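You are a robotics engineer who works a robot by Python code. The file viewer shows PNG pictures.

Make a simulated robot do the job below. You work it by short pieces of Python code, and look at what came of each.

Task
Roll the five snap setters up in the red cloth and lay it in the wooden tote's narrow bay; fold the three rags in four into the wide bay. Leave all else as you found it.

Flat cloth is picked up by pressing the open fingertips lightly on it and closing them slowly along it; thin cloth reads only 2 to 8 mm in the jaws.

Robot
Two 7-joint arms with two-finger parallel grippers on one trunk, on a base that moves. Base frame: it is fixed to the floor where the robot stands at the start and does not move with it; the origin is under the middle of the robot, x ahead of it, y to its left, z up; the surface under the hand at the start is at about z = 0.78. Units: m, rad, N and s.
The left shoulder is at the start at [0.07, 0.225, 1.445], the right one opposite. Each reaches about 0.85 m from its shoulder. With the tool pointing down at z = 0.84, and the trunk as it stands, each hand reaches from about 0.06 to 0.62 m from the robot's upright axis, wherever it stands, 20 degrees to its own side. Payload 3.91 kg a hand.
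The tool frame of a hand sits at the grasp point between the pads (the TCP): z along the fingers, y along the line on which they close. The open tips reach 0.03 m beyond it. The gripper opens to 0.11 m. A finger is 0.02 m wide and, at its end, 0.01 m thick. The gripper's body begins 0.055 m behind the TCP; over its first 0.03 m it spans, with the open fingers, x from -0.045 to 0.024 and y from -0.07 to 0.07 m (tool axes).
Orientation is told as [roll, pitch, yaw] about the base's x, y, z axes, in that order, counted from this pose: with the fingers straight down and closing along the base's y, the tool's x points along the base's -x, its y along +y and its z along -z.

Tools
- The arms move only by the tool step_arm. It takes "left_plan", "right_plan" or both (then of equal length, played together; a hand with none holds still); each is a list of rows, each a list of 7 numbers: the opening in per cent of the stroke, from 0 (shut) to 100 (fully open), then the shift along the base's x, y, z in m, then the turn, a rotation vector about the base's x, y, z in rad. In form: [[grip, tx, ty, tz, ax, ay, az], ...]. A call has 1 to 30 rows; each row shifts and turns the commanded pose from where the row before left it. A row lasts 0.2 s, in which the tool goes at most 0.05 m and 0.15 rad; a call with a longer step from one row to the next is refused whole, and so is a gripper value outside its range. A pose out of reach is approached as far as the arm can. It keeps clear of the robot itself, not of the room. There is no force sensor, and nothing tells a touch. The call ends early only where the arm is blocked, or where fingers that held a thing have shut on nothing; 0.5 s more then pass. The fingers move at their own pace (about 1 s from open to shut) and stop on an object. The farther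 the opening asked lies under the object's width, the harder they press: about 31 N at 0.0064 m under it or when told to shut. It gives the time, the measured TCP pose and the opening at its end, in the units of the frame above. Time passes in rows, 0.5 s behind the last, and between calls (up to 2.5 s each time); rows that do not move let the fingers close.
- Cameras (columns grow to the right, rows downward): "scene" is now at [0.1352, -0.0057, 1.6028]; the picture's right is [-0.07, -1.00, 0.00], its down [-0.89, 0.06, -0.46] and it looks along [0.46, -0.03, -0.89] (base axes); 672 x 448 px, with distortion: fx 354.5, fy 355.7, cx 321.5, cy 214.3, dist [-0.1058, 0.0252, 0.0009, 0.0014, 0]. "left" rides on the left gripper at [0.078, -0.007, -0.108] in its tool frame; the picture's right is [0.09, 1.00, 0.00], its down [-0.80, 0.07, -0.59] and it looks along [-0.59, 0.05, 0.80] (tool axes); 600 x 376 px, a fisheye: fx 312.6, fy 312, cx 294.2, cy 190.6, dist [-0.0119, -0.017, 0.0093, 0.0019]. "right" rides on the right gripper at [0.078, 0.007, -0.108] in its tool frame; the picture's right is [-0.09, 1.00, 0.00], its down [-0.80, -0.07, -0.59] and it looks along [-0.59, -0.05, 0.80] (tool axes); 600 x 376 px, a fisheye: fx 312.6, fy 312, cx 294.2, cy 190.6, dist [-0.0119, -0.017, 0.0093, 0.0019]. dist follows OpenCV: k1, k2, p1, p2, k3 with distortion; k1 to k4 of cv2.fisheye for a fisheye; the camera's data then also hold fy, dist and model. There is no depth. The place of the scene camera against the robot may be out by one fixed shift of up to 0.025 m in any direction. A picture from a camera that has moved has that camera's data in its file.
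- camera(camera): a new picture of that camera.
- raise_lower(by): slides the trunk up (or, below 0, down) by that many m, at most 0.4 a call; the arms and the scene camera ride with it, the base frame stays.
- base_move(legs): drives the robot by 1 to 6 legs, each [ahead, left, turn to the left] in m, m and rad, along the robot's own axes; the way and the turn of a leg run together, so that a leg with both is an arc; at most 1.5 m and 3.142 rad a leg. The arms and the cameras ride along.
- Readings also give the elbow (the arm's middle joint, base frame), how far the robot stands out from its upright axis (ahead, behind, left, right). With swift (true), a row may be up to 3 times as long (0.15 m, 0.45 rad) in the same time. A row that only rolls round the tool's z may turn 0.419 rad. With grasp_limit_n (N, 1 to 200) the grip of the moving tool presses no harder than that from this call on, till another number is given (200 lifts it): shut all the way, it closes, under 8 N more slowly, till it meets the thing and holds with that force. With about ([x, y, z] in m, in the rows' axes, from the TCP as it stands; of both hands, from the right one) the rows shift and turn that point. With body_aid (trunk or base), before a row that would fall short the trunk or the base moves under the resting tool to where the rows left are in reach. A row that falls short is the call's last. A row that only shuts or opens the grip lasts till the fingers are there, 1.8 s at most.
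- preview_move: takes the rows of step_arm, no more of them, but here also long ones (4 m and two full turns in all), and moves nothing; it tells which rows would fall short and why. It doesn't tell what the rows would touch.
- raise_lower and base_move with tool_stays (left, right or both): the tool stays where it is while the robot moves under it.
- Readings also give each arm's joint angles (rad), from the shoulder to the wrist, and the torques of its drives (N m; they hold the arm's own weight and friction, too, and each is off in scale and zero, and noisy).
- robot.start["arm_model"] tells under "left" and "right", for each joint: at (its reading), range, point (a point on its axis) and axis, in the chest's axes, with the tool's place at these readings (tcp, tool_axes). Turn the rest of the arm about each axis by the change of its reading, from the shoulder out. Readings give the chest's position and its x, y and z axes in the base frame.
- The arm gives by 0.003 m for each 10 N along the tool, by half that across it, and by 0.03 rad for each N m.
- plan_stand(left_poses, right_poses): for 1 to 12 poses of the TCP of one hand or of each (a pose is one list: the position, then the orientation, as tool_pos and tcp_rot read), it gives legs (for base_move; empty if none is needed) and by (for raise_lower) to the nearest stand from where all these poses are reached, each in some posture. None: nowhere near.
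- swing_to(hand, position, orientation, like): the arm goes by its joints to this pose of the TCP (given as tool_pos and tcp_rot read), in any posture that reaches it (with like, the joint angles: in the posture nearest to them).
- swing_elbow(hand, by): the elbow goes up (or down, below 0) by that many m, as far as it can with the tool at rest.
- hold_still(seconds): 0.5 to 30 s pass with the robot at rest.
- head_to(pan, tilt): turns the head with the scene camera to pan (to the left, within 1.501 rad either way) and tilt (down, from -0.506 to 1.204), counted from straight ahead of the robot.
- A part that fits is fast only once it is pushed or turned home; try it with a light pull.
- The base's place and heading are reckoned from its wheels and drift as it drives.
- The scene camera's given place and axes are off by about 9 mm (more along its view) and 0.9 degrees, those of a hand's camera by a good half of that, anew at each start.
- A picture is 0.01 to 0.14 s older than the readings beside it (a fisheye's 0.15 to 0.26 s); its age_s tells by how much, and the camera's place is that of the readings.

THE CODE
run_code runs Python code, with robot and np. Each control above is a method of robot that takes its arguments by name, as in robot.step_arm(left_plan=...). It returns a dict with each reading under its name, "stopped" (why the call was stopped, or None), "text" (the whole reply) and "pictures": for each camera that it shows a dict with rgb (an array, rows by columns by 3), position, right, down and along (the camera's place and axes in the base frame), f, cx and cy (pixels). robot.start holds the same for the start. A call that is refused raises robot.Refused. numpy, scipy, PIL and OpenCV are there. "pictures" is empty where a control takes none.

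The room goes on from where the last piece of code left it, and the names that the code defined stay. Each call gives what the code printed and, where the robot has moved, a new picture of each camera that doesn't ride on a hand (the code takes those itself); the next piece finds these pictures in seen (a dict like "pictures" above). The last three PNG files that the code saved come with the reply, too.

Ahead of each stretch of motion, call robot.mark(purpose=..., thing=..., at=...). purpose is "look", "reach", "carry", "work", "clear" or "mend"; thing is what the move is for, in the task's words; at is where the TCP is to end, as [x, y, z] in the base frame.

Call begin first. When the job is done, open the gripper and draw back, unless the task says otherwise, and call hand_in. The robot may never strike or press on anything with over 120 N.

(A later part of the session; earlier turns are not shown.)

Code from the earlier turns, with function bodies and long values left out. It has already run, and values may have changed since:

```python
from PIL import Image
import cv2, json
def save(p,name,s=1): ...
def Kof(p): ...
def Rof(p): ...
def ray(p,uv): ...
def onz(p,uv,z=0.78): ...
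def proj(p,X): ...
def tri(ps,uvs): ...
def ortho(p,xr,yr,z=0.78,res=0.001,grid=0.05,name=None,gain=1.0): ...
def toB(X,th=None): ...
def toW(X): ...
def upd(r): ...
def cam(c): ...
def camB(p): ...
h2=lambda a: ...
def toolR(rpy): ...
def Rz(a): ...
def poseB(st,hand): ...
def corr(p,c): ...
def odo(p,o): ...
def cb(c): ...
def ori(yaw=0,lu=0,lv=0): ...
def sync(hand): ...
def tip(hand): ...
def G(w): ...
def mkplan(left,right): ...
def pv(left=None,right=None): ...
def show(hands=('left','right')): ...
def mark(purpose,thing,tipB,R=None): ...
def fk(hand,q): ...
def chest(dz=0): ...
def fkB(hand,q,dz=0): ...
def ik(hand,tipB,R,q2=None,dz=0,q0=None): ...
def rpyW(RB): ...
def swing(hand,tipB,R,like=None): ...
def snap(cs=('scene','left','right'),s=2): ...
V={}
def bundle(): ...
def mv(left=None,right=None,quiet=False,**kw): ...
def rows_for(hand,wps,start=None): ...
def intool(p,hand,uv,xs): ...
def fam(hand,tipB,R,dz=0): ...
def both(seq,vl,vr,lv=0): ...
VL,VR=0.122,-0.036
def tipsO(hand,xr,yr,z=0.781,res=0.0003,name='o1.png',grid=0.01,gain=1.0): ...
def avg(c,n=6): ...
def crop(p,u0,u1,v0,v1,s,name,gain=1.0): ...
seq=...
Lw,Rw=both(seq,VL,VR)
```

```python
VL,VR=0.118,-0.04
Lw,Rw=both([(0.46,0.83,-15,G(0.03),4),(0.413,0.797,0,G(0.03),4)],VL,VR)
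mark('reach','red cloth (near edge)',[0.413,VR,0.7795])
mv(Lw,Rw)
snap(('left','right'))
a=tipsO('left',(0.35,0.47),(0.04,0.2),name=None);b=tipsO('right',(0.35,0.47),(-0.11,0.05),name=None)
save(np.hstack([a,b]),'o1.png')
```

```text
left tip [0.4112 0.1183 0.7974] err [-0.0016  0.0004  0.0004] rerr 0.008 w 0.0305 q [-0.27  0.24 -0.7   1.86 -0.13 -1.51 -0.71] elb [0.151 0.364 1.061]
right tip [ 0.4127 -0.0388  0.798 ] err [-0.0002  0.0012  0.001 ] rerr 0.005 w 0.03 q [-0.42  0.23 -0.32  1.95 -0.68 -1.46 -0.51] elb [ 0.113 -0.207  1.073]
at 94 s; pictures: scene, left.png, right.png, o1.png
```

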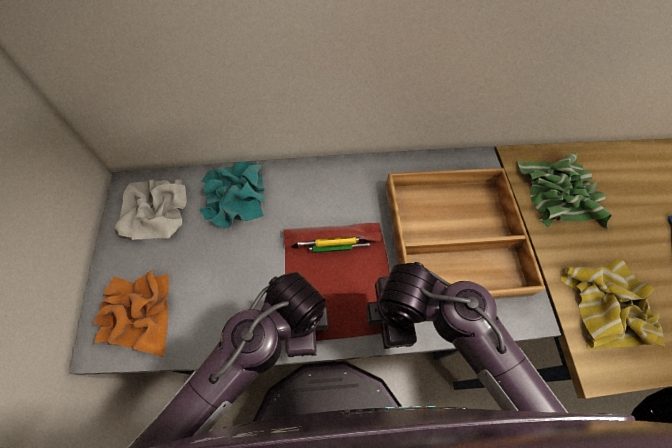

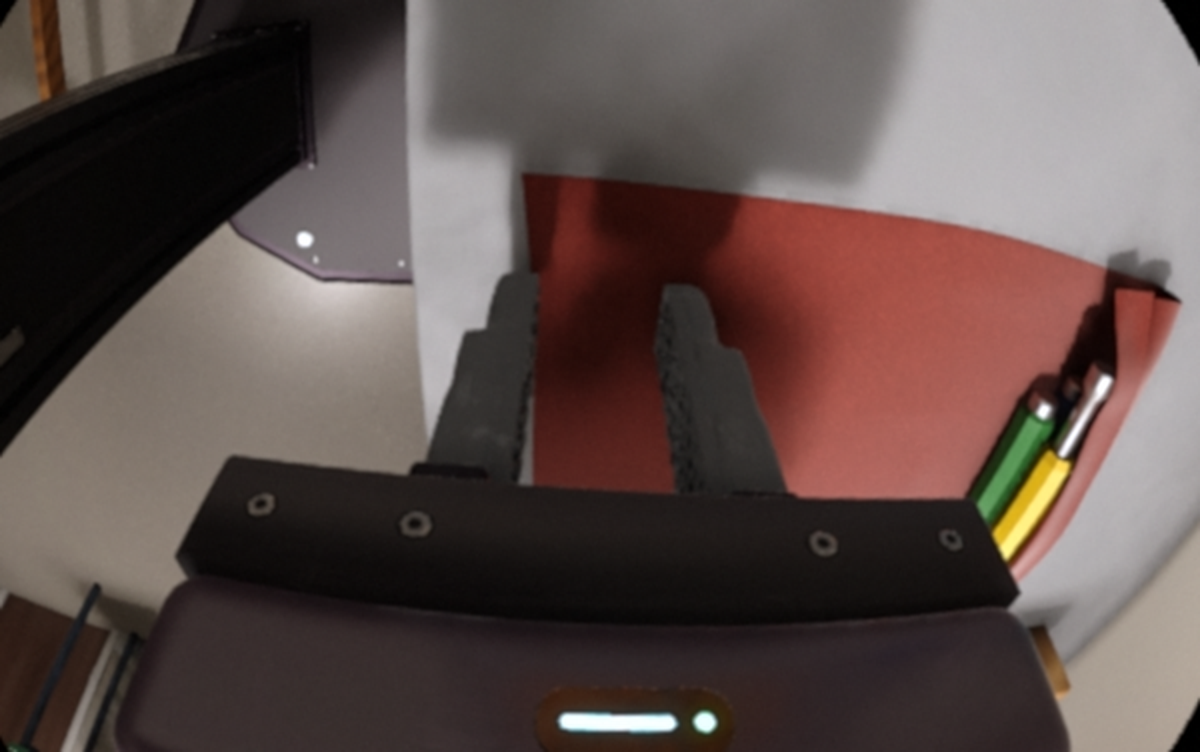

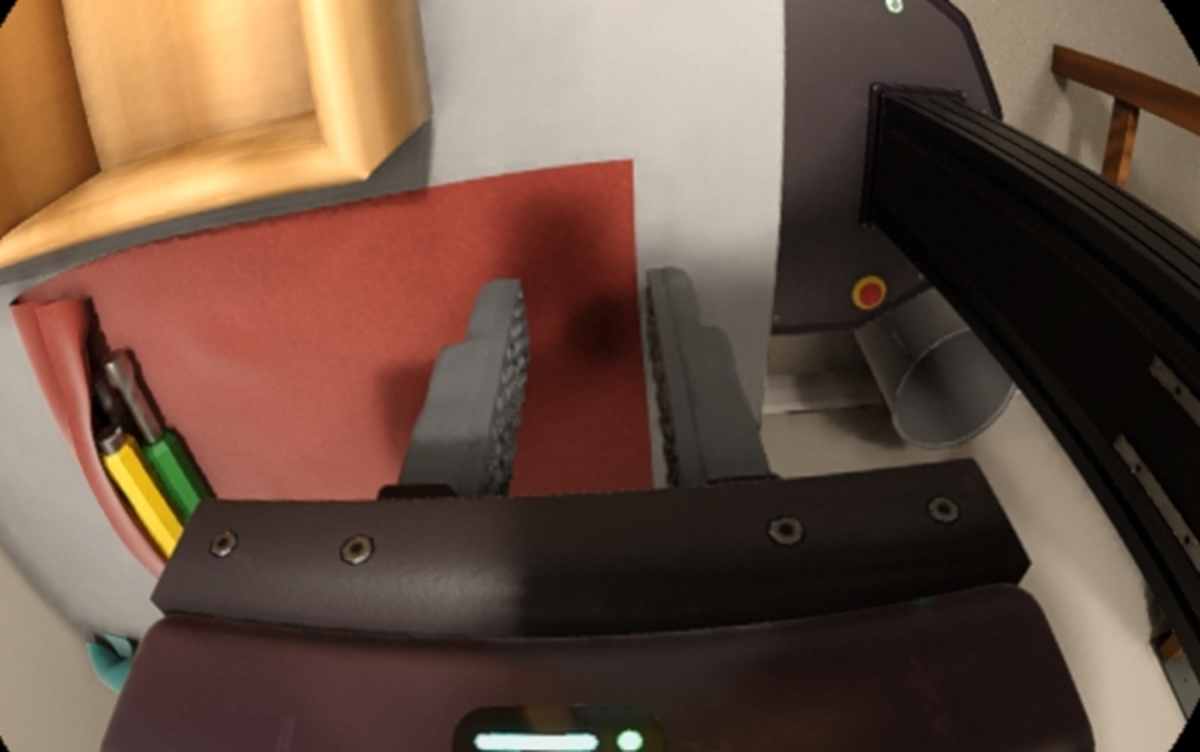

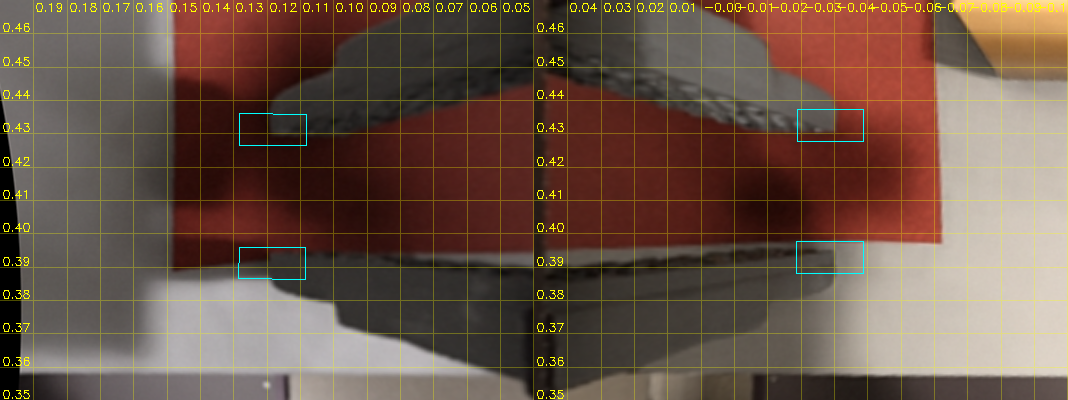

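```python
def pinch_seq(c,d,R,w0=0.030,z=0.7795,shift=True):
    "close from w0 while shifting along d (unit, toward the finger that is to stay put)"
    c=np.array([c[0],c[1],z]);d=np.array([d[0],d[1],0.]);ws=list(np.arange(w0-0.004,0.009,-0.004))+[0.005,0,0];out=[];prev=w0
    for i,w in enumerate(ws):
        s=(w0-prev)/2*0.87+0.0005 if shift else 0.0003*(i+1)
        out.append((c+d*s,R,G(w),1));prev=w
    return out
cl,cr=(0.412,VL),(0.4175,VR)
mv([([*cl,0.7795],None,None,3)],[([*cr,0.7795],None,None,3)],quiet=True)
mv(pinch_seq(cl,(1,0),ori(-90)),pinch_seq(cr,(1,0),ori(90)))
snap(('left','right'))
```

```text
left tip [0.4243 0.1184 0.781 ] err [-0.0011  0.0006  0.0015] rerr 0.010 w 0.0018 q [-0.24  0.21 -0.67  1.79 -0.15 -1.47 -0.73] elb [0.159 0.356 1.058]
right tip [ 0.4304 -0.0385  0.7812] err [-0.0006  0.0014  0.0017] rerr 0.002 w 0.0022 q [-0.35  0.24 -0.34  1.86 -0.66 -1.42 -0.51] elb [ 0.133 -0.208  1.067]
at 97 s; pictures: scene, left.png, right.png
```

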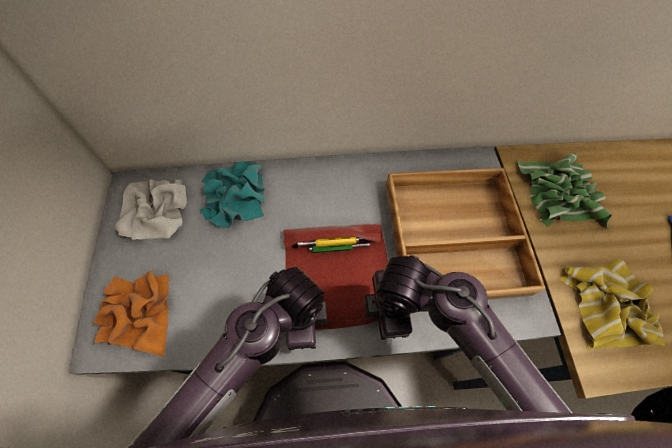

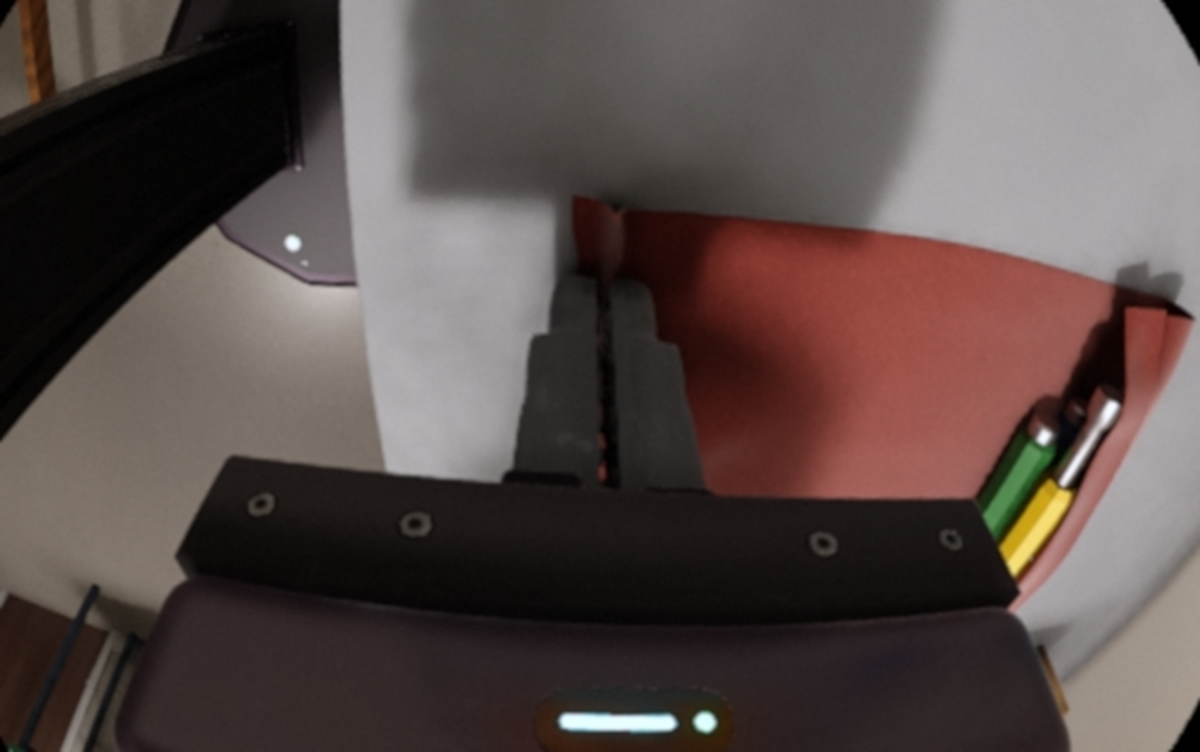

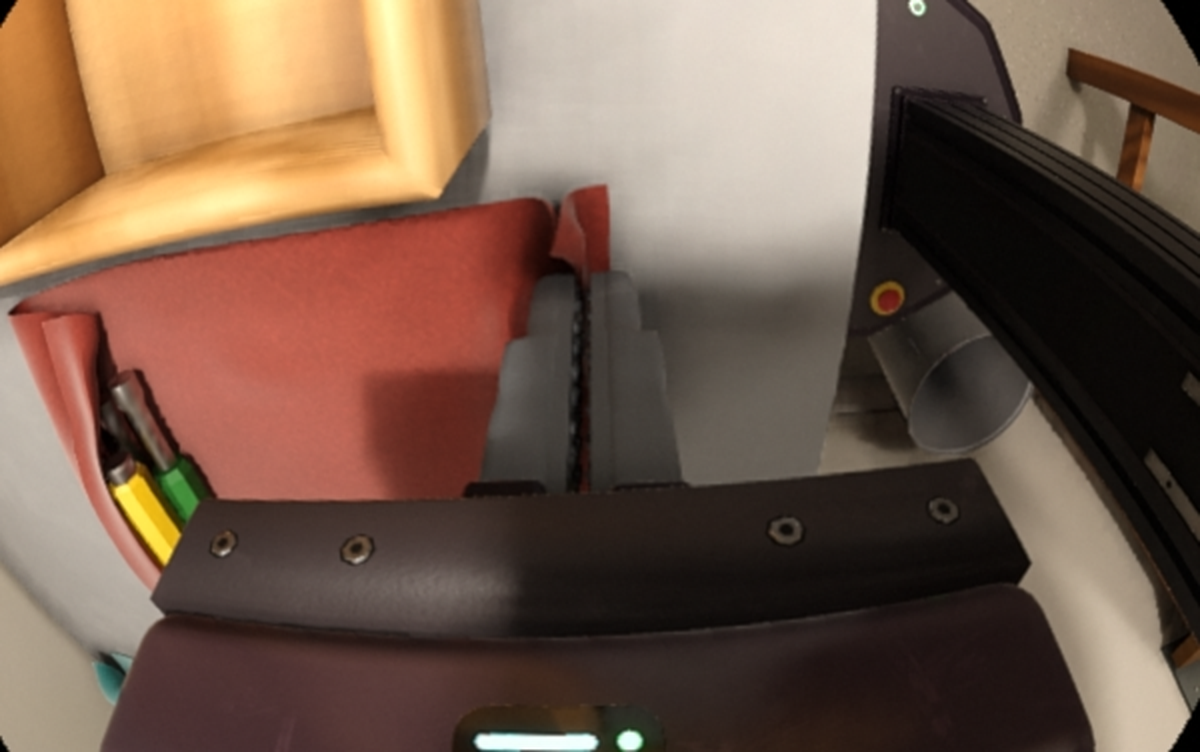

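```python
from scipy.spatial import ConvexHull
circ=[(0.585,0.7895,0.009),(0.5928,0.803,0.009),(0.608,0.803,0.013),(0.6157,0.7895,0.012)]
def involute(L,deg):
    "string leaves the heap's bottom heading -u, turned by deg (clockwise, over the top)"
    th=np.radians(np.linspace(0,deg,400));s=0;prev=None
    for t in th:
        n=np.array([-np.sin(t),-np.cos(t)]);best=max(circ[:1] if t<1.0 else circ,key=lambda c:np.dot(c[:2],n)+c[2]);p=np.array(best[:2])+best[2]*n
        if prev is not None: s+=np.linalg.norm(p-prev)
        prev=p
    return p+(L-s)*np.array([-np.cos(t),np.sin(t)])
LL,LR=0.585-0.4245-0.005,0.585-0.4305-0.005
for a in(15,30,60,90,110,130,150,170,190,205): print(a,involute(LL,a),involute(LR,a))
def arc(angs,n=1,lus=None):
    Lw=[];Rw=[]
    for i,a in enumerate(angs):
        pl,pr=involute(LL,a),involute(LR,a);dv=0.004*a/200;lu=0 if lus is None else lus[i]
        Lw.append(([pl[0],VL+dv,pl[1]],ori(-90,lu),0,n));Rw.append(([pr[0],VR+dv,pr[1]],ori(90,lu),0,n))
    return Lw,Rw
Lw,Rw=arc([5,14,25,37,49,61,73,85,97,108,118,126]);pv(Lw,Rw)
mark('work','red cloth (wind round the snap setters)',[0.68,VR,0.79])
mv(Lw,Rw)
snap(('left','right'))
```

```text
15 [0.4347 0.8204] [0.4405 0.8189]
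30 [0.4499 0.8571] [0.4551 0.8541]
60 [0.5042 0.9115] [0.5072 0.9063]
90 [0.576  0.9309] [0.576  0.9249]
110 [0.6238 0.9225] [0.6218 0.9168]
130 [0.6627 0.9003] [0.6589 0.8957]
150 [0.6891 0.869 ] [0.6839 0.866 ]
170 [0.7024 0.8329] [0.6965 0.8318]
190 [0.7025 0.7995] [0.6966 0.8006]
205 [0.6953 0.7766] [0.6898 0.7792]
PREVIEW 12 rows: every row is in reach
left tip [0.6547 0.1207 0.9053] err [-0.0013  0.0003 -0.0002] rerr 0.009 w 0.0018 q [ 0.31 -0.13 -0.38  1.44 -0.01 -1.78 -1.18] elb [0.322 0.259 1.073]
right tip [ 0.6531 -0.0363  0.9015] err [0.0005 0.0012 0.0009] rerr 0.002 w 0.0022 q [ 0.24 -0.13 -0.09  1.53 -0.45 -1.8  -1.01] elb [ 0.306 -0.104  1.065]
at 100 s; pictures: scene, left.png, right.png
```

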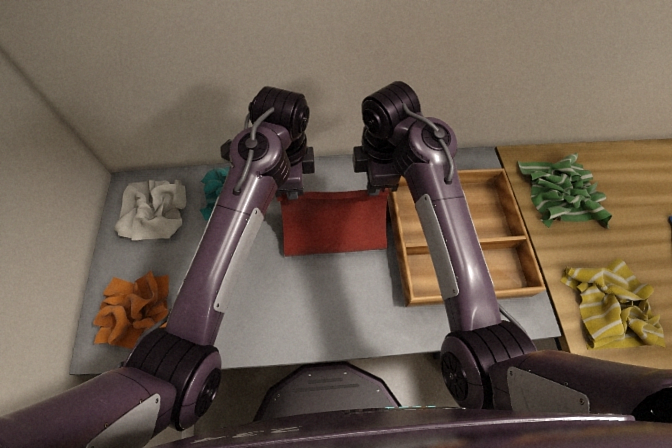

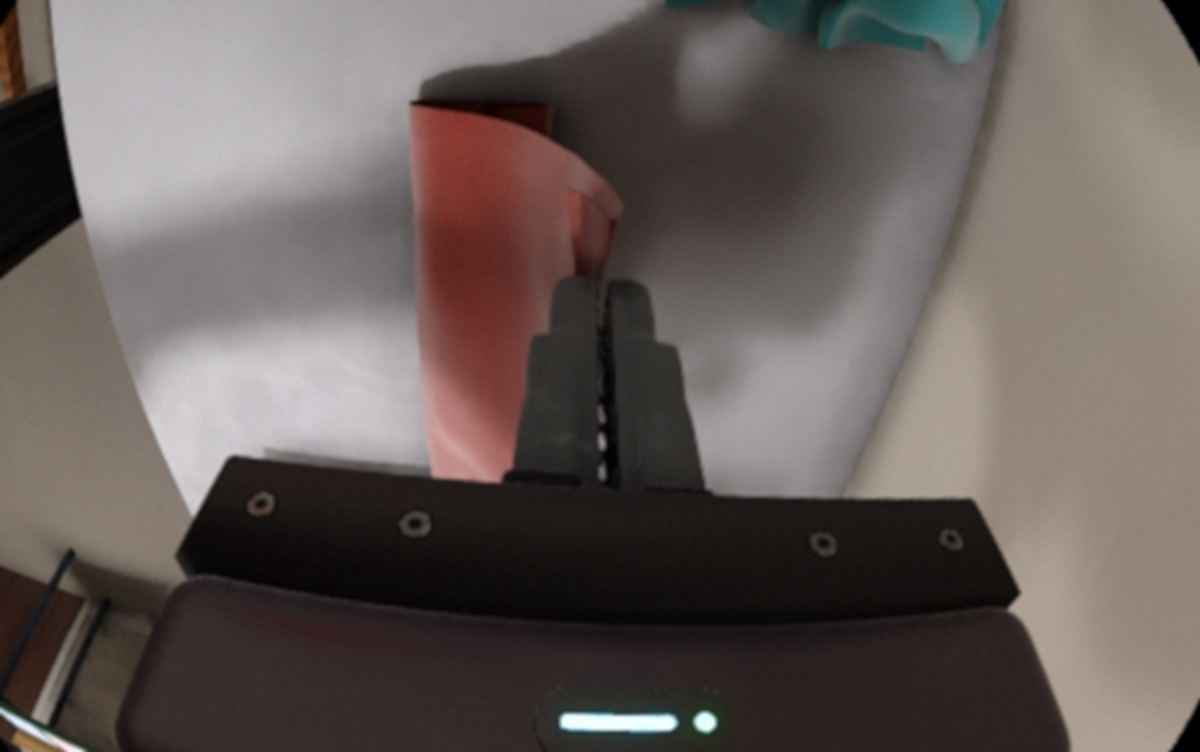

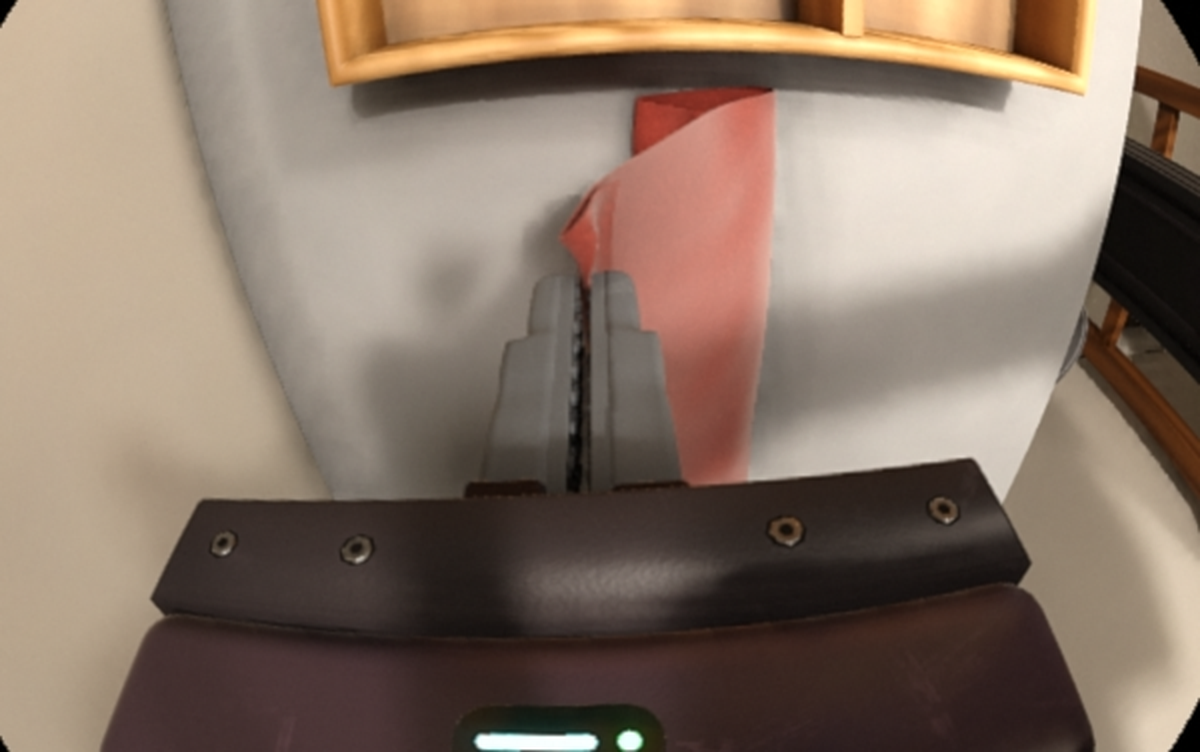

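```python
print(onz(V['left'],h2([(411,103),(418,300),(430,470)]),0.786),onz(V['right'],h2([(774,92),(768,280),(750,470)]),0.786))
Lw,Rw=arc([134,143,153,163,173,183,192]);pv(Lw,Rw)
mv(Lw,Rw)
snap(('left','right'))
print(onz(V['left'],h2([(411,103),(418,300),(430,470)]),0.786))
```

```text
[[ 0.5721  0.149   0.786 ]
 [ 0.5712  0.052   0.786 ]
 [ 0.5681 -0.0634  0.786 ]] [[ 0.5719 -0.069   0.786 ]
 [ 0.5716  0.0201  0.786 ]
 [ 0.5717  0.1437  0.786 ]]
PREVIEW 7 rows: left hand would fall short: row 2, 3, 4, 5, 7 (row 2: the arm would meet the robot's body; short by 0.016 m and 0.0 rad; another posture of the arm reaches the last pose; with body_aid the robot looks for a place from which the rows are in reach)
NOTE ["left hand out of reach, approached as far as the arm can: row 2 (row 2: the arm would meet the robot's body; short by 0.016 m and 0.0 rad)"]
left tip [0.6683 0.121  0.8929] err [0. 0. 0.] rerr 0.000 w 0.0018 q [ 0.35 -0.14 -0.36  1.36 -0.01 -1.73 -1.18] elb [0.333 0.256 1.077]
right tip [ 0.6762 -0.0359  0.878 ] err [0. 0. 0.] rerr 0.000 w 0.0022 q [ 0.32 -0.1  -0.1   1.38 -0.44 -1.71 -1.  ] elb [ 0.327 -0.112  1.072]
[[ 0.5897  0.1518  0.786 ]
 [ 0.5888  0.0594  0.786 ]
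 [ 0.5858 -0.0505  0.786 ]]
at 101 s; pictures: scene, left.png, right.png
```

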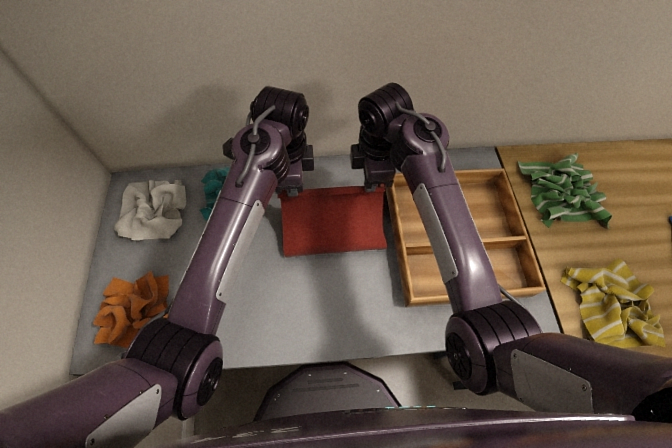

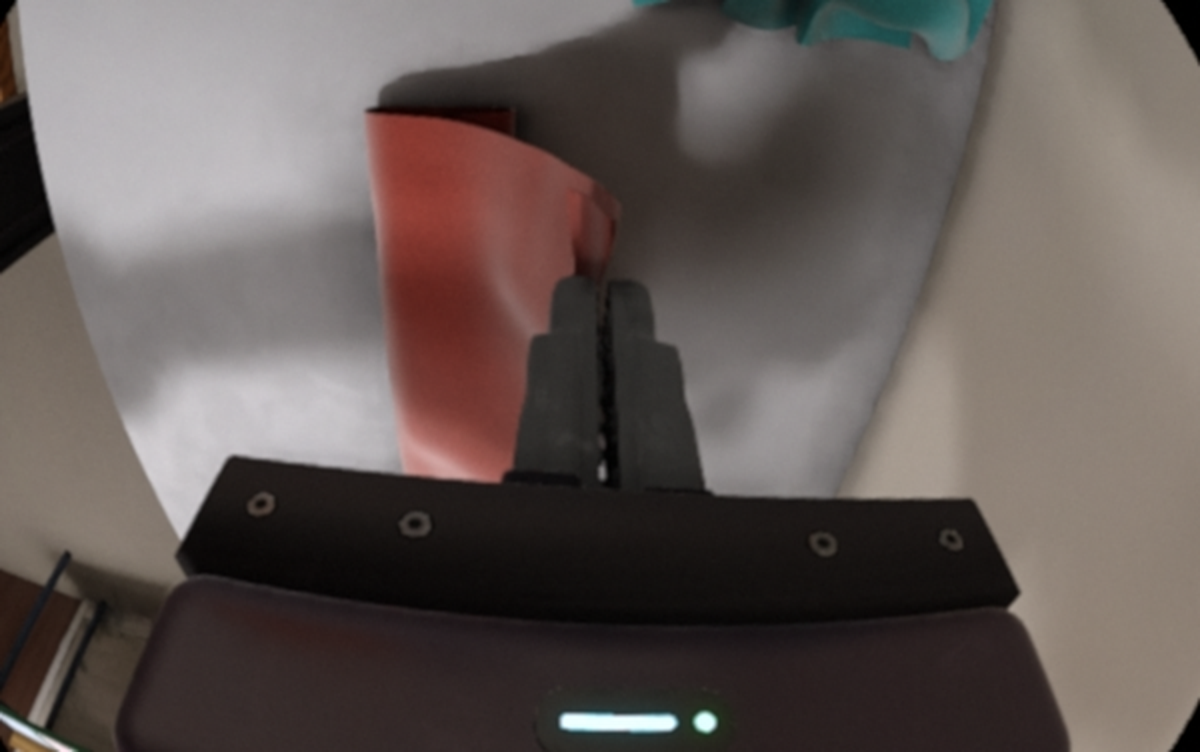

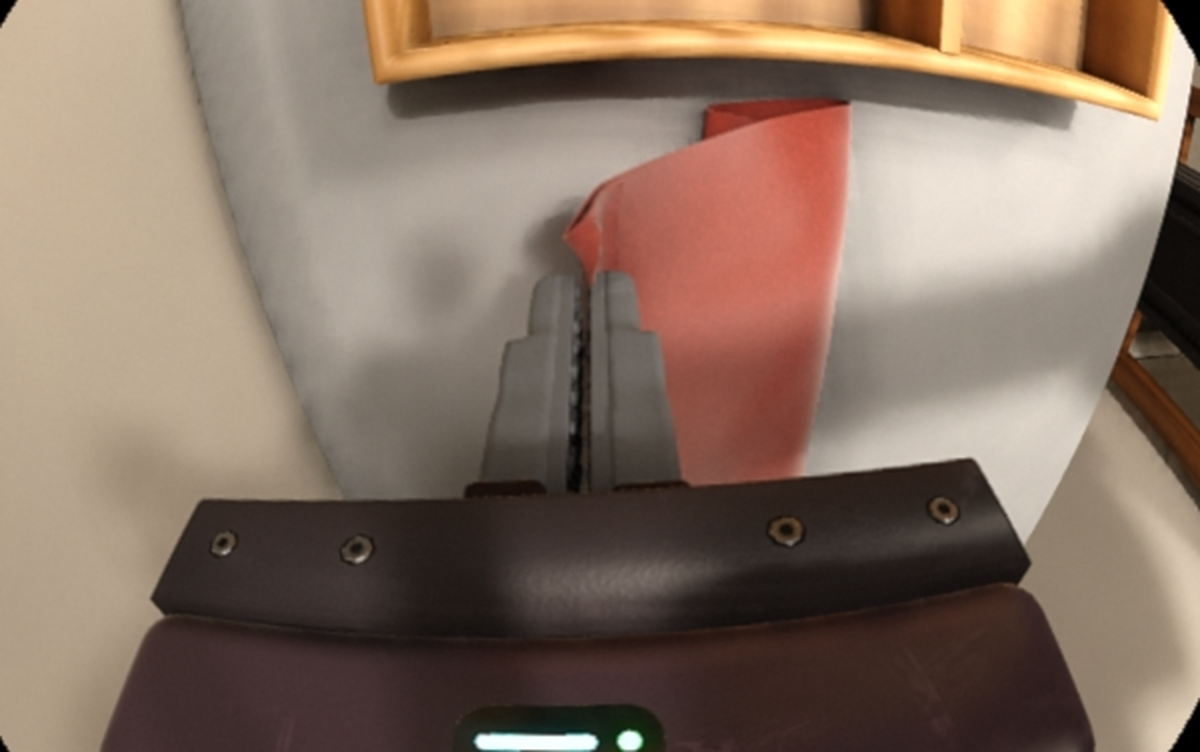

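```python
_mv=mv
def okp(left=None,right=None,verbose=False):
    pl,end,n=mkplan(left,right)
    r=robot.preview_move(**{h+'_plan':v[:30] for h,v in pl.items()});ok='every row is in reach' in r['text']
    if verbose or not ok: print('PREVIEW',n,r['text'][:230])
    return ok
def mv(left=None,right=None,**kw):
    if not okp(left,right): raise RuntimeError('preview failed; nothing moved')
    if not _mv(left,right,**kw): raise RuntimeError('move ended early')
    return True
LL+=0.003;LR+=0.003
def arc(angs,n=1,lu=0,lv=0):
    Lw=[];Rw=[]
    for i,a in enumerate(angs):
        pl,pr=involute(LL,a),involute(LR,a);dv=0.004*a/200;f=min(1,(i+1)/2)
        Lw.append(([pl[0],VL+dv,pl[1]],ori(-90,lu*f,lv*f),0,n));Rw.append(([pr[0],VR+dv,pr[1]],ori(90,lu*f,0),0,n))
    return Lw,Rw
for lu,lv in[(0,8),(0,-8),(6,0),(-8,0),(5,8)]:
    print(lu,lv);okp(*arc([145,154,163,173,183,192],lu=lu,lv=lv),verbose=True)
```

```text
0 8
PREVIEW 6 left hand would fall short: row 1, 2, 3, 4, 5, 6 (row 1: the arm would meet the robot's body; short by 0.022 m and 0.07 rad; another posture of the arm reaches the last pose; with body_aid the robot looks for a place from which th
0 -8
PREVIEW 6 every row is in reach
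6 0
PREVIEW 6 left hand would fall short: row 1, 2, 3, 4, 5, 6 (row 1: the arm would meet the robot's body; short by 0.024 m and 0.052 rad; another posture of the arm reaches the last pose; with body_aid the robot looks for a place from which t
-8 0
PREVIEW 6 every row is in reach
5 8
PREVIEW 6 left hand would fall short: row 1, 2, 3, 4, 5, 6 (row 1: the arm would meet the robot's body; short by 0.023 m and 0.07 rad; another posture of the arm reaches the last pose; with body_aid the robot looks for a place from which th
at 101 s; pictures: scene
```

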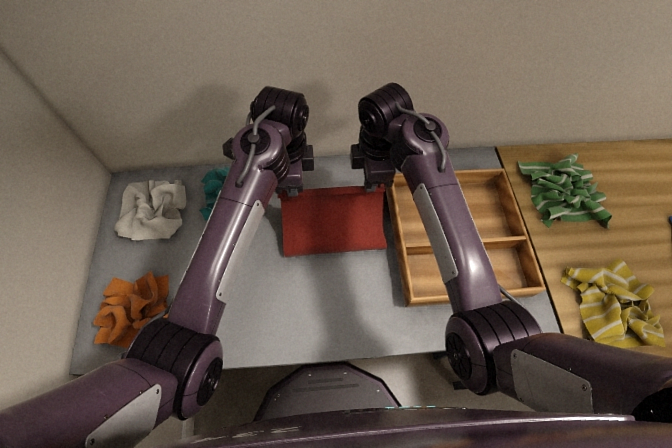

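```python
mv(*arc([145,154,163,173,183,191,196],lu=-8))
snap(('left','right'))
```

```text
left tip [0.7038 0.1225 0.7887] err [ 0.0007  0.0005 -0.0005] rerr 0.003 w 0.0018 q [ 0.39 -0.13 -0.41  1.01  0.05 -1.29 -1.2 ] elb [0.344 0.261 1.082]
right tip [ 0.6976 -0.0356  0.7903] err [ 0.0003  0.0005 -0.0006] rerr 0.008 w 0.0022 q [ 0.33  0.04 -0.31  1.15 -0.36 -1.31 -0.92] elb [ 0.331 -0.149  1.072]
at 103 s; pictures: scene, left.png, right.png
```

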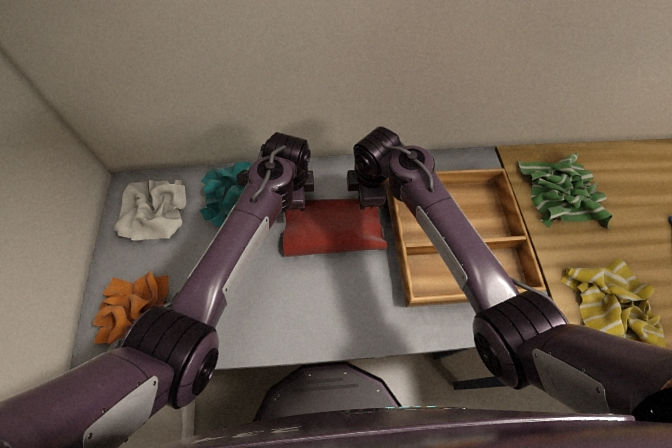

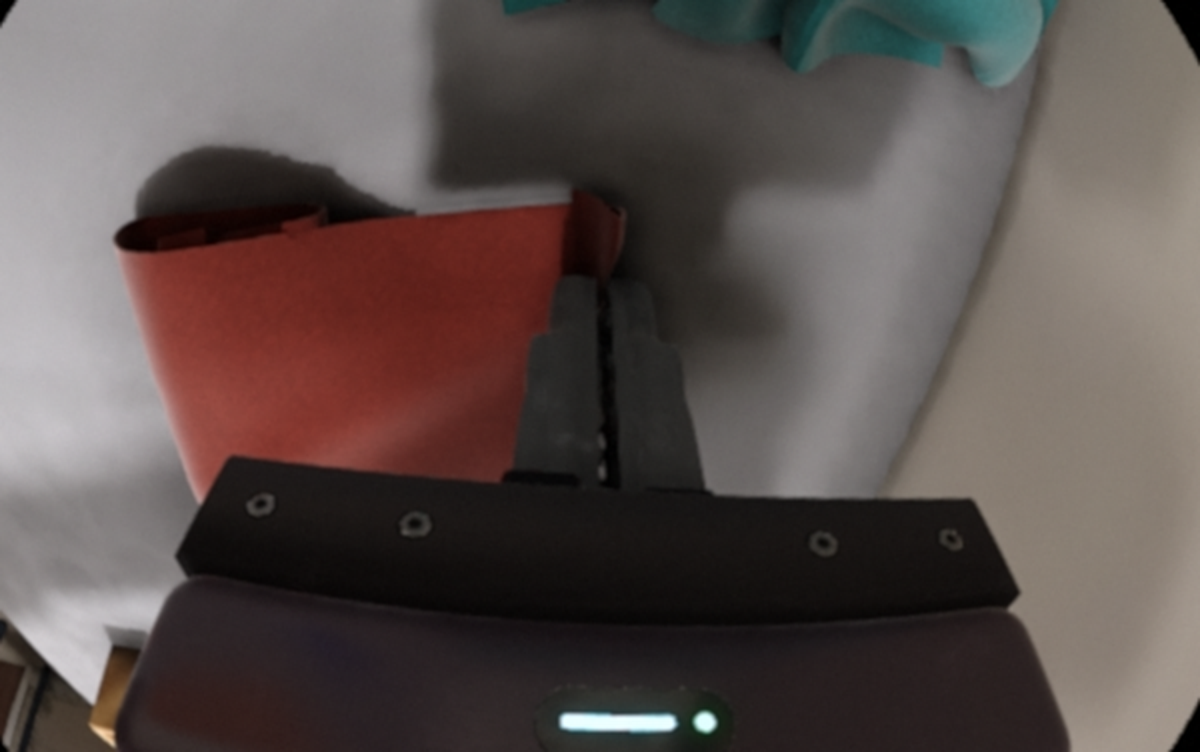

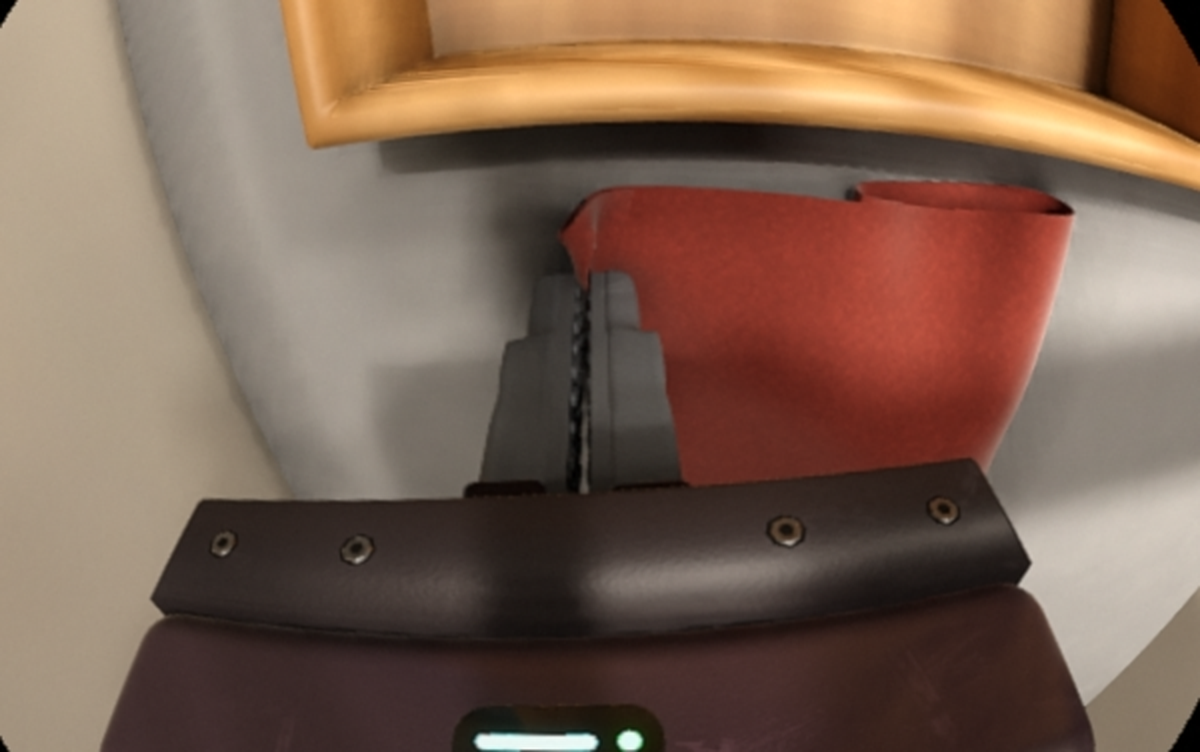

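```python
pl,pr=tip('left'),tip('right')
Lw=[(None,None,G(0.014),1),(pl+[0.006,0,0.004],None,None,2),(pl+[0.022,0.003,0.03],None,None,3),([0.69,0.2,0.86],ori(-90,-10,0),G(0.03),3),([0.64,0.30,0.88],ori(-90,-10,0),G(0.03),4)]
Rw=[(None,None,G(0.014),1),(pr+[0.006,0,0.004],None,None,2),(pr+[0.022,0,0.03],None,None,3),([0.68,0.0,0.86],ori(90,-6,0),G(0.05),3),([0.602,0.043,0.85],ori(90),G(0.08),4)]
mark('reach','red cloth roll',[0.602,0.043,0.85])
mv(Lw,Rw)
snap(('left','right'))
V['scene']=avg('scene');crop(V['scene'],270,400,185,265,9,'c3.png',1.6);
```

```text
left tip [0.6398 0.3    0.88  ] err [-0.0002 -0.0002 -0.    ] rerr 0.005 w 0.0298 q [ 0.02  0.    0.01  1.74 -0.16 -1.59 -1.42] elb [0.242 0.306 1.05 ]
right tip [0.6016 0.0438 0.8498] err [-0.0003  0.001  -0.0002] rerr 0.011 w 0.08 q [ 0.15 -0.09 -0.35  1.49 -0.4  -1.68 -0.8 ] elb [ 0.278 -0.109  1.057]
at 107 s; pictures: scene, left.png, right.png, c3.png
```

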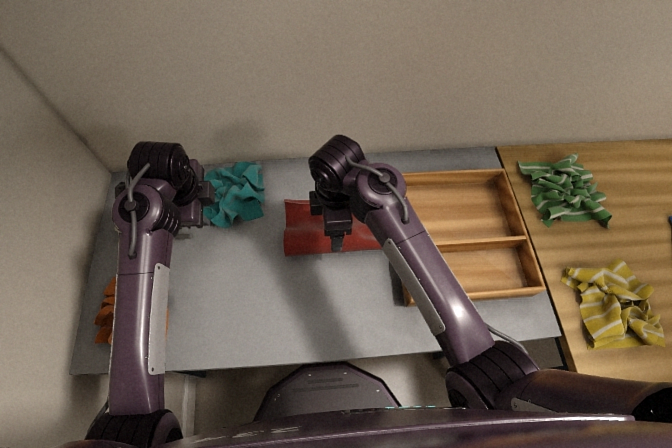

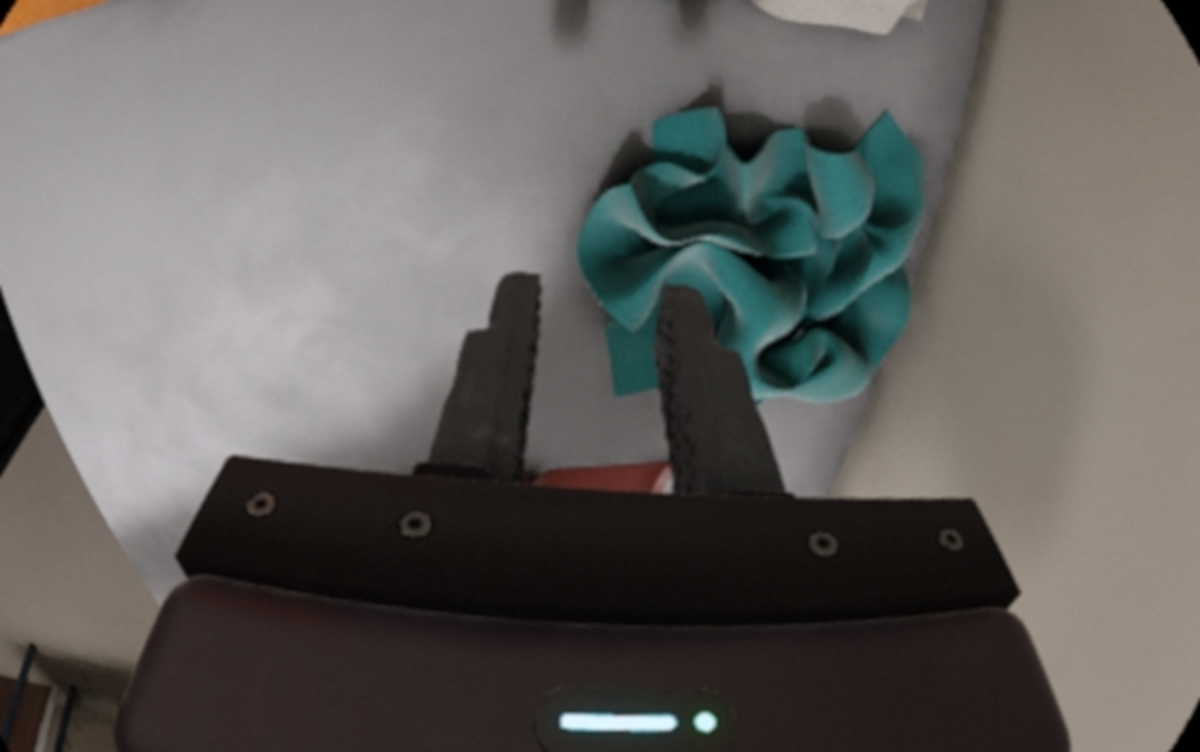

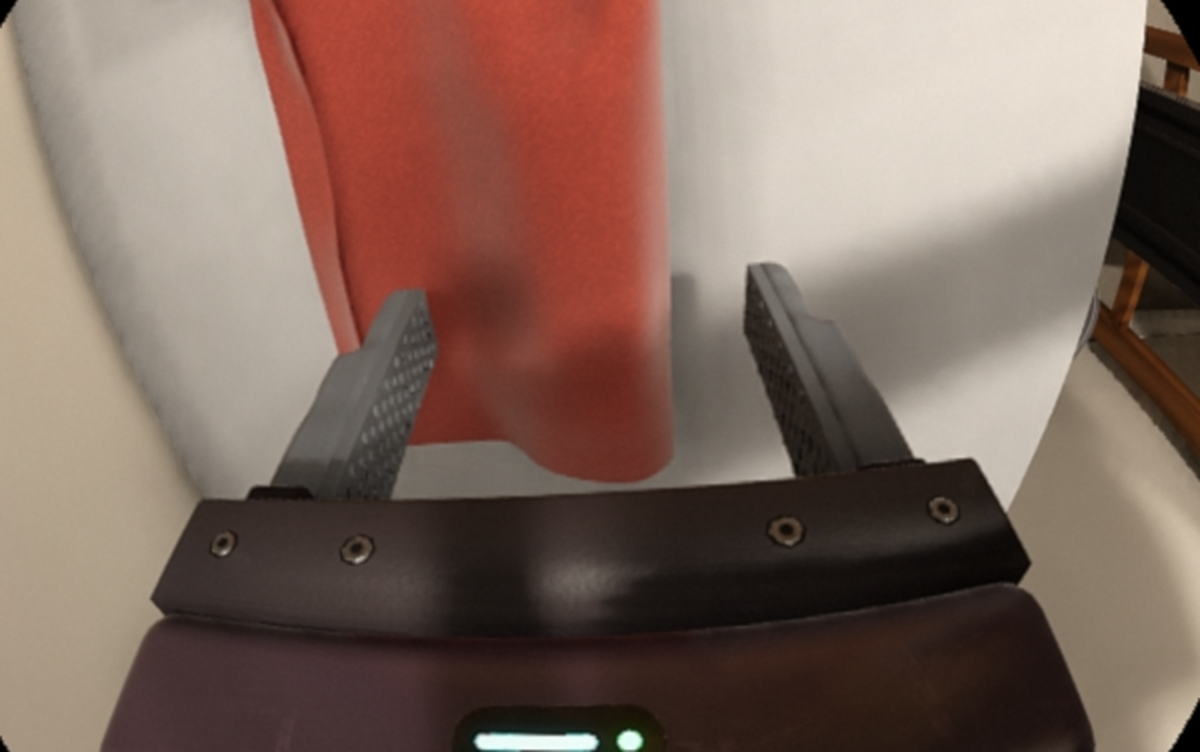

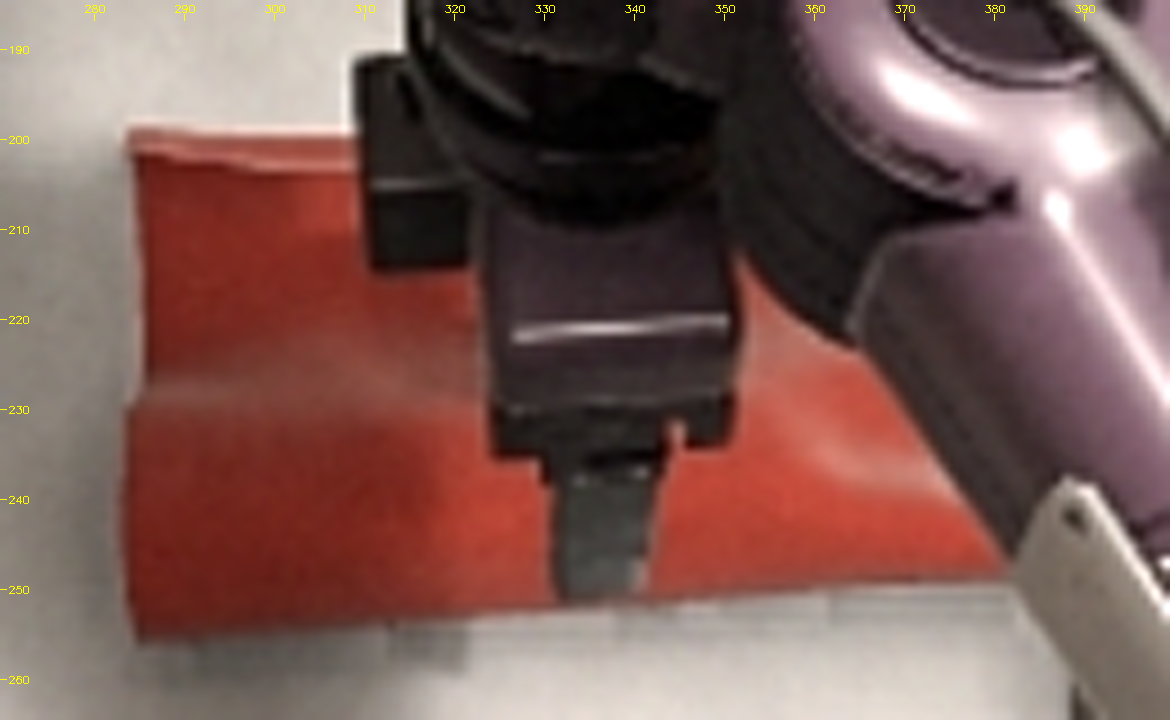

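```python
TEALV2=V['left']
mv(right=[([0.602,0.043,0.81],None,G(0.082),2),([0.602,0.043,0.784],None,G(0.082),3),([0.6005,0.043,0.7835],None,G(0.048),7),([0.6003,0.043,0.7835],None,G(0.03),2)],grasp_limit_n=14)
snap(('right',))
```

```text
right tip [0.6007 0.044  0.7844] err [0.0003 0.0011 0.0009] rerr 0.009 w 0.0478 q [ 0.18 -0.04 -0.43  1.3  -0.37 -1.48 -0.77] elb [ 0.287 -0.124  1.058]
at 112 s; pictures: scene, right.png
```

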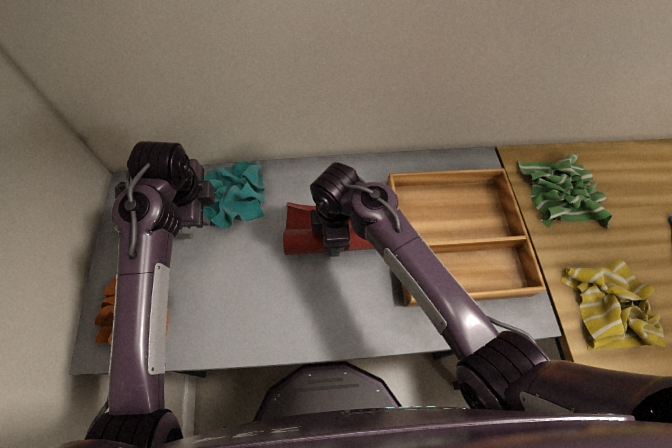

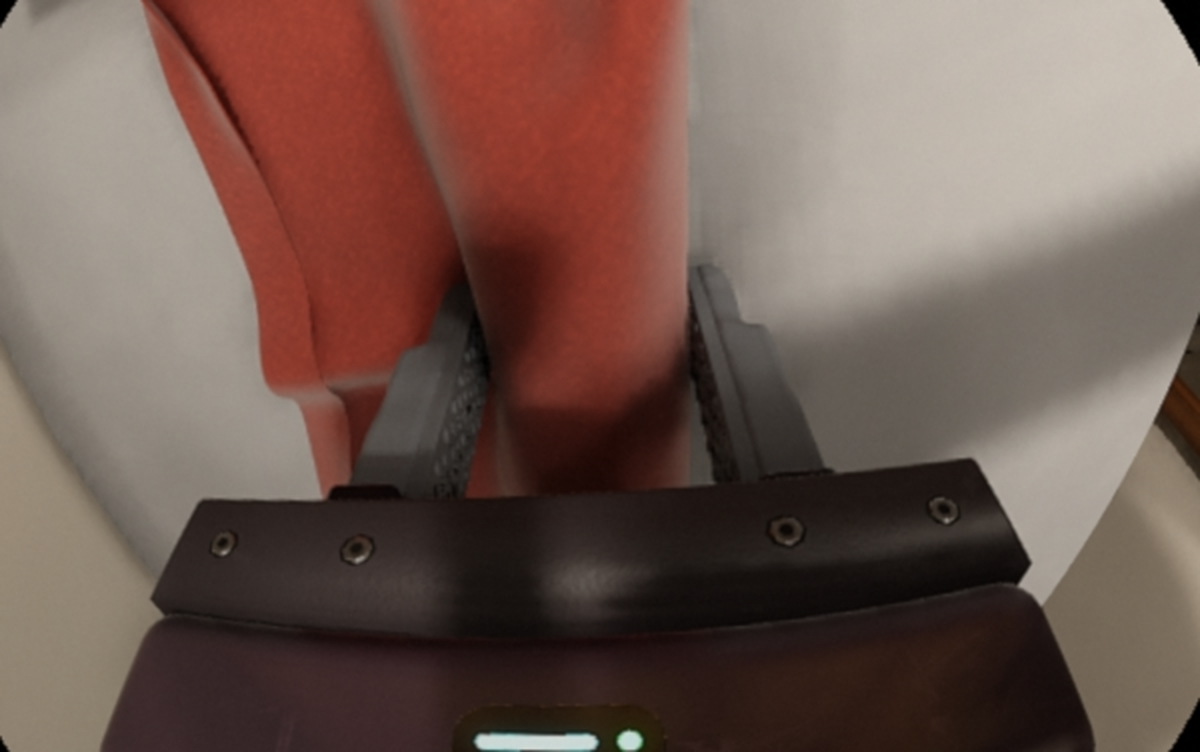

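```python
mark('carry','red cloth roll',[0.492,-0.227,0.795])
mv(right=[([0.602,0.043,0.805],None,0,3),([0.60,0.043,0.86],None,0,4),([0.575,0.043,0.895],None,0,3)])
snap(('right','left'))
V['scene']=avg('scene');crop(V['scene'],260,410,170,280,7,'c3.png',1.6);
```

```text
right tip [0.5749 0.0434 0.8948] err [ 0.0002  0.0006 -0.0002] rerr 0.011 w 0.0457 q [ 0.07 -0.13 -0.34  1.69 -0.43 -1.82 -0.8 ] elb [ 0.254 -0.099  1.054]
at 116 s; pictures: scene, right.png, left.png, c3.png
```

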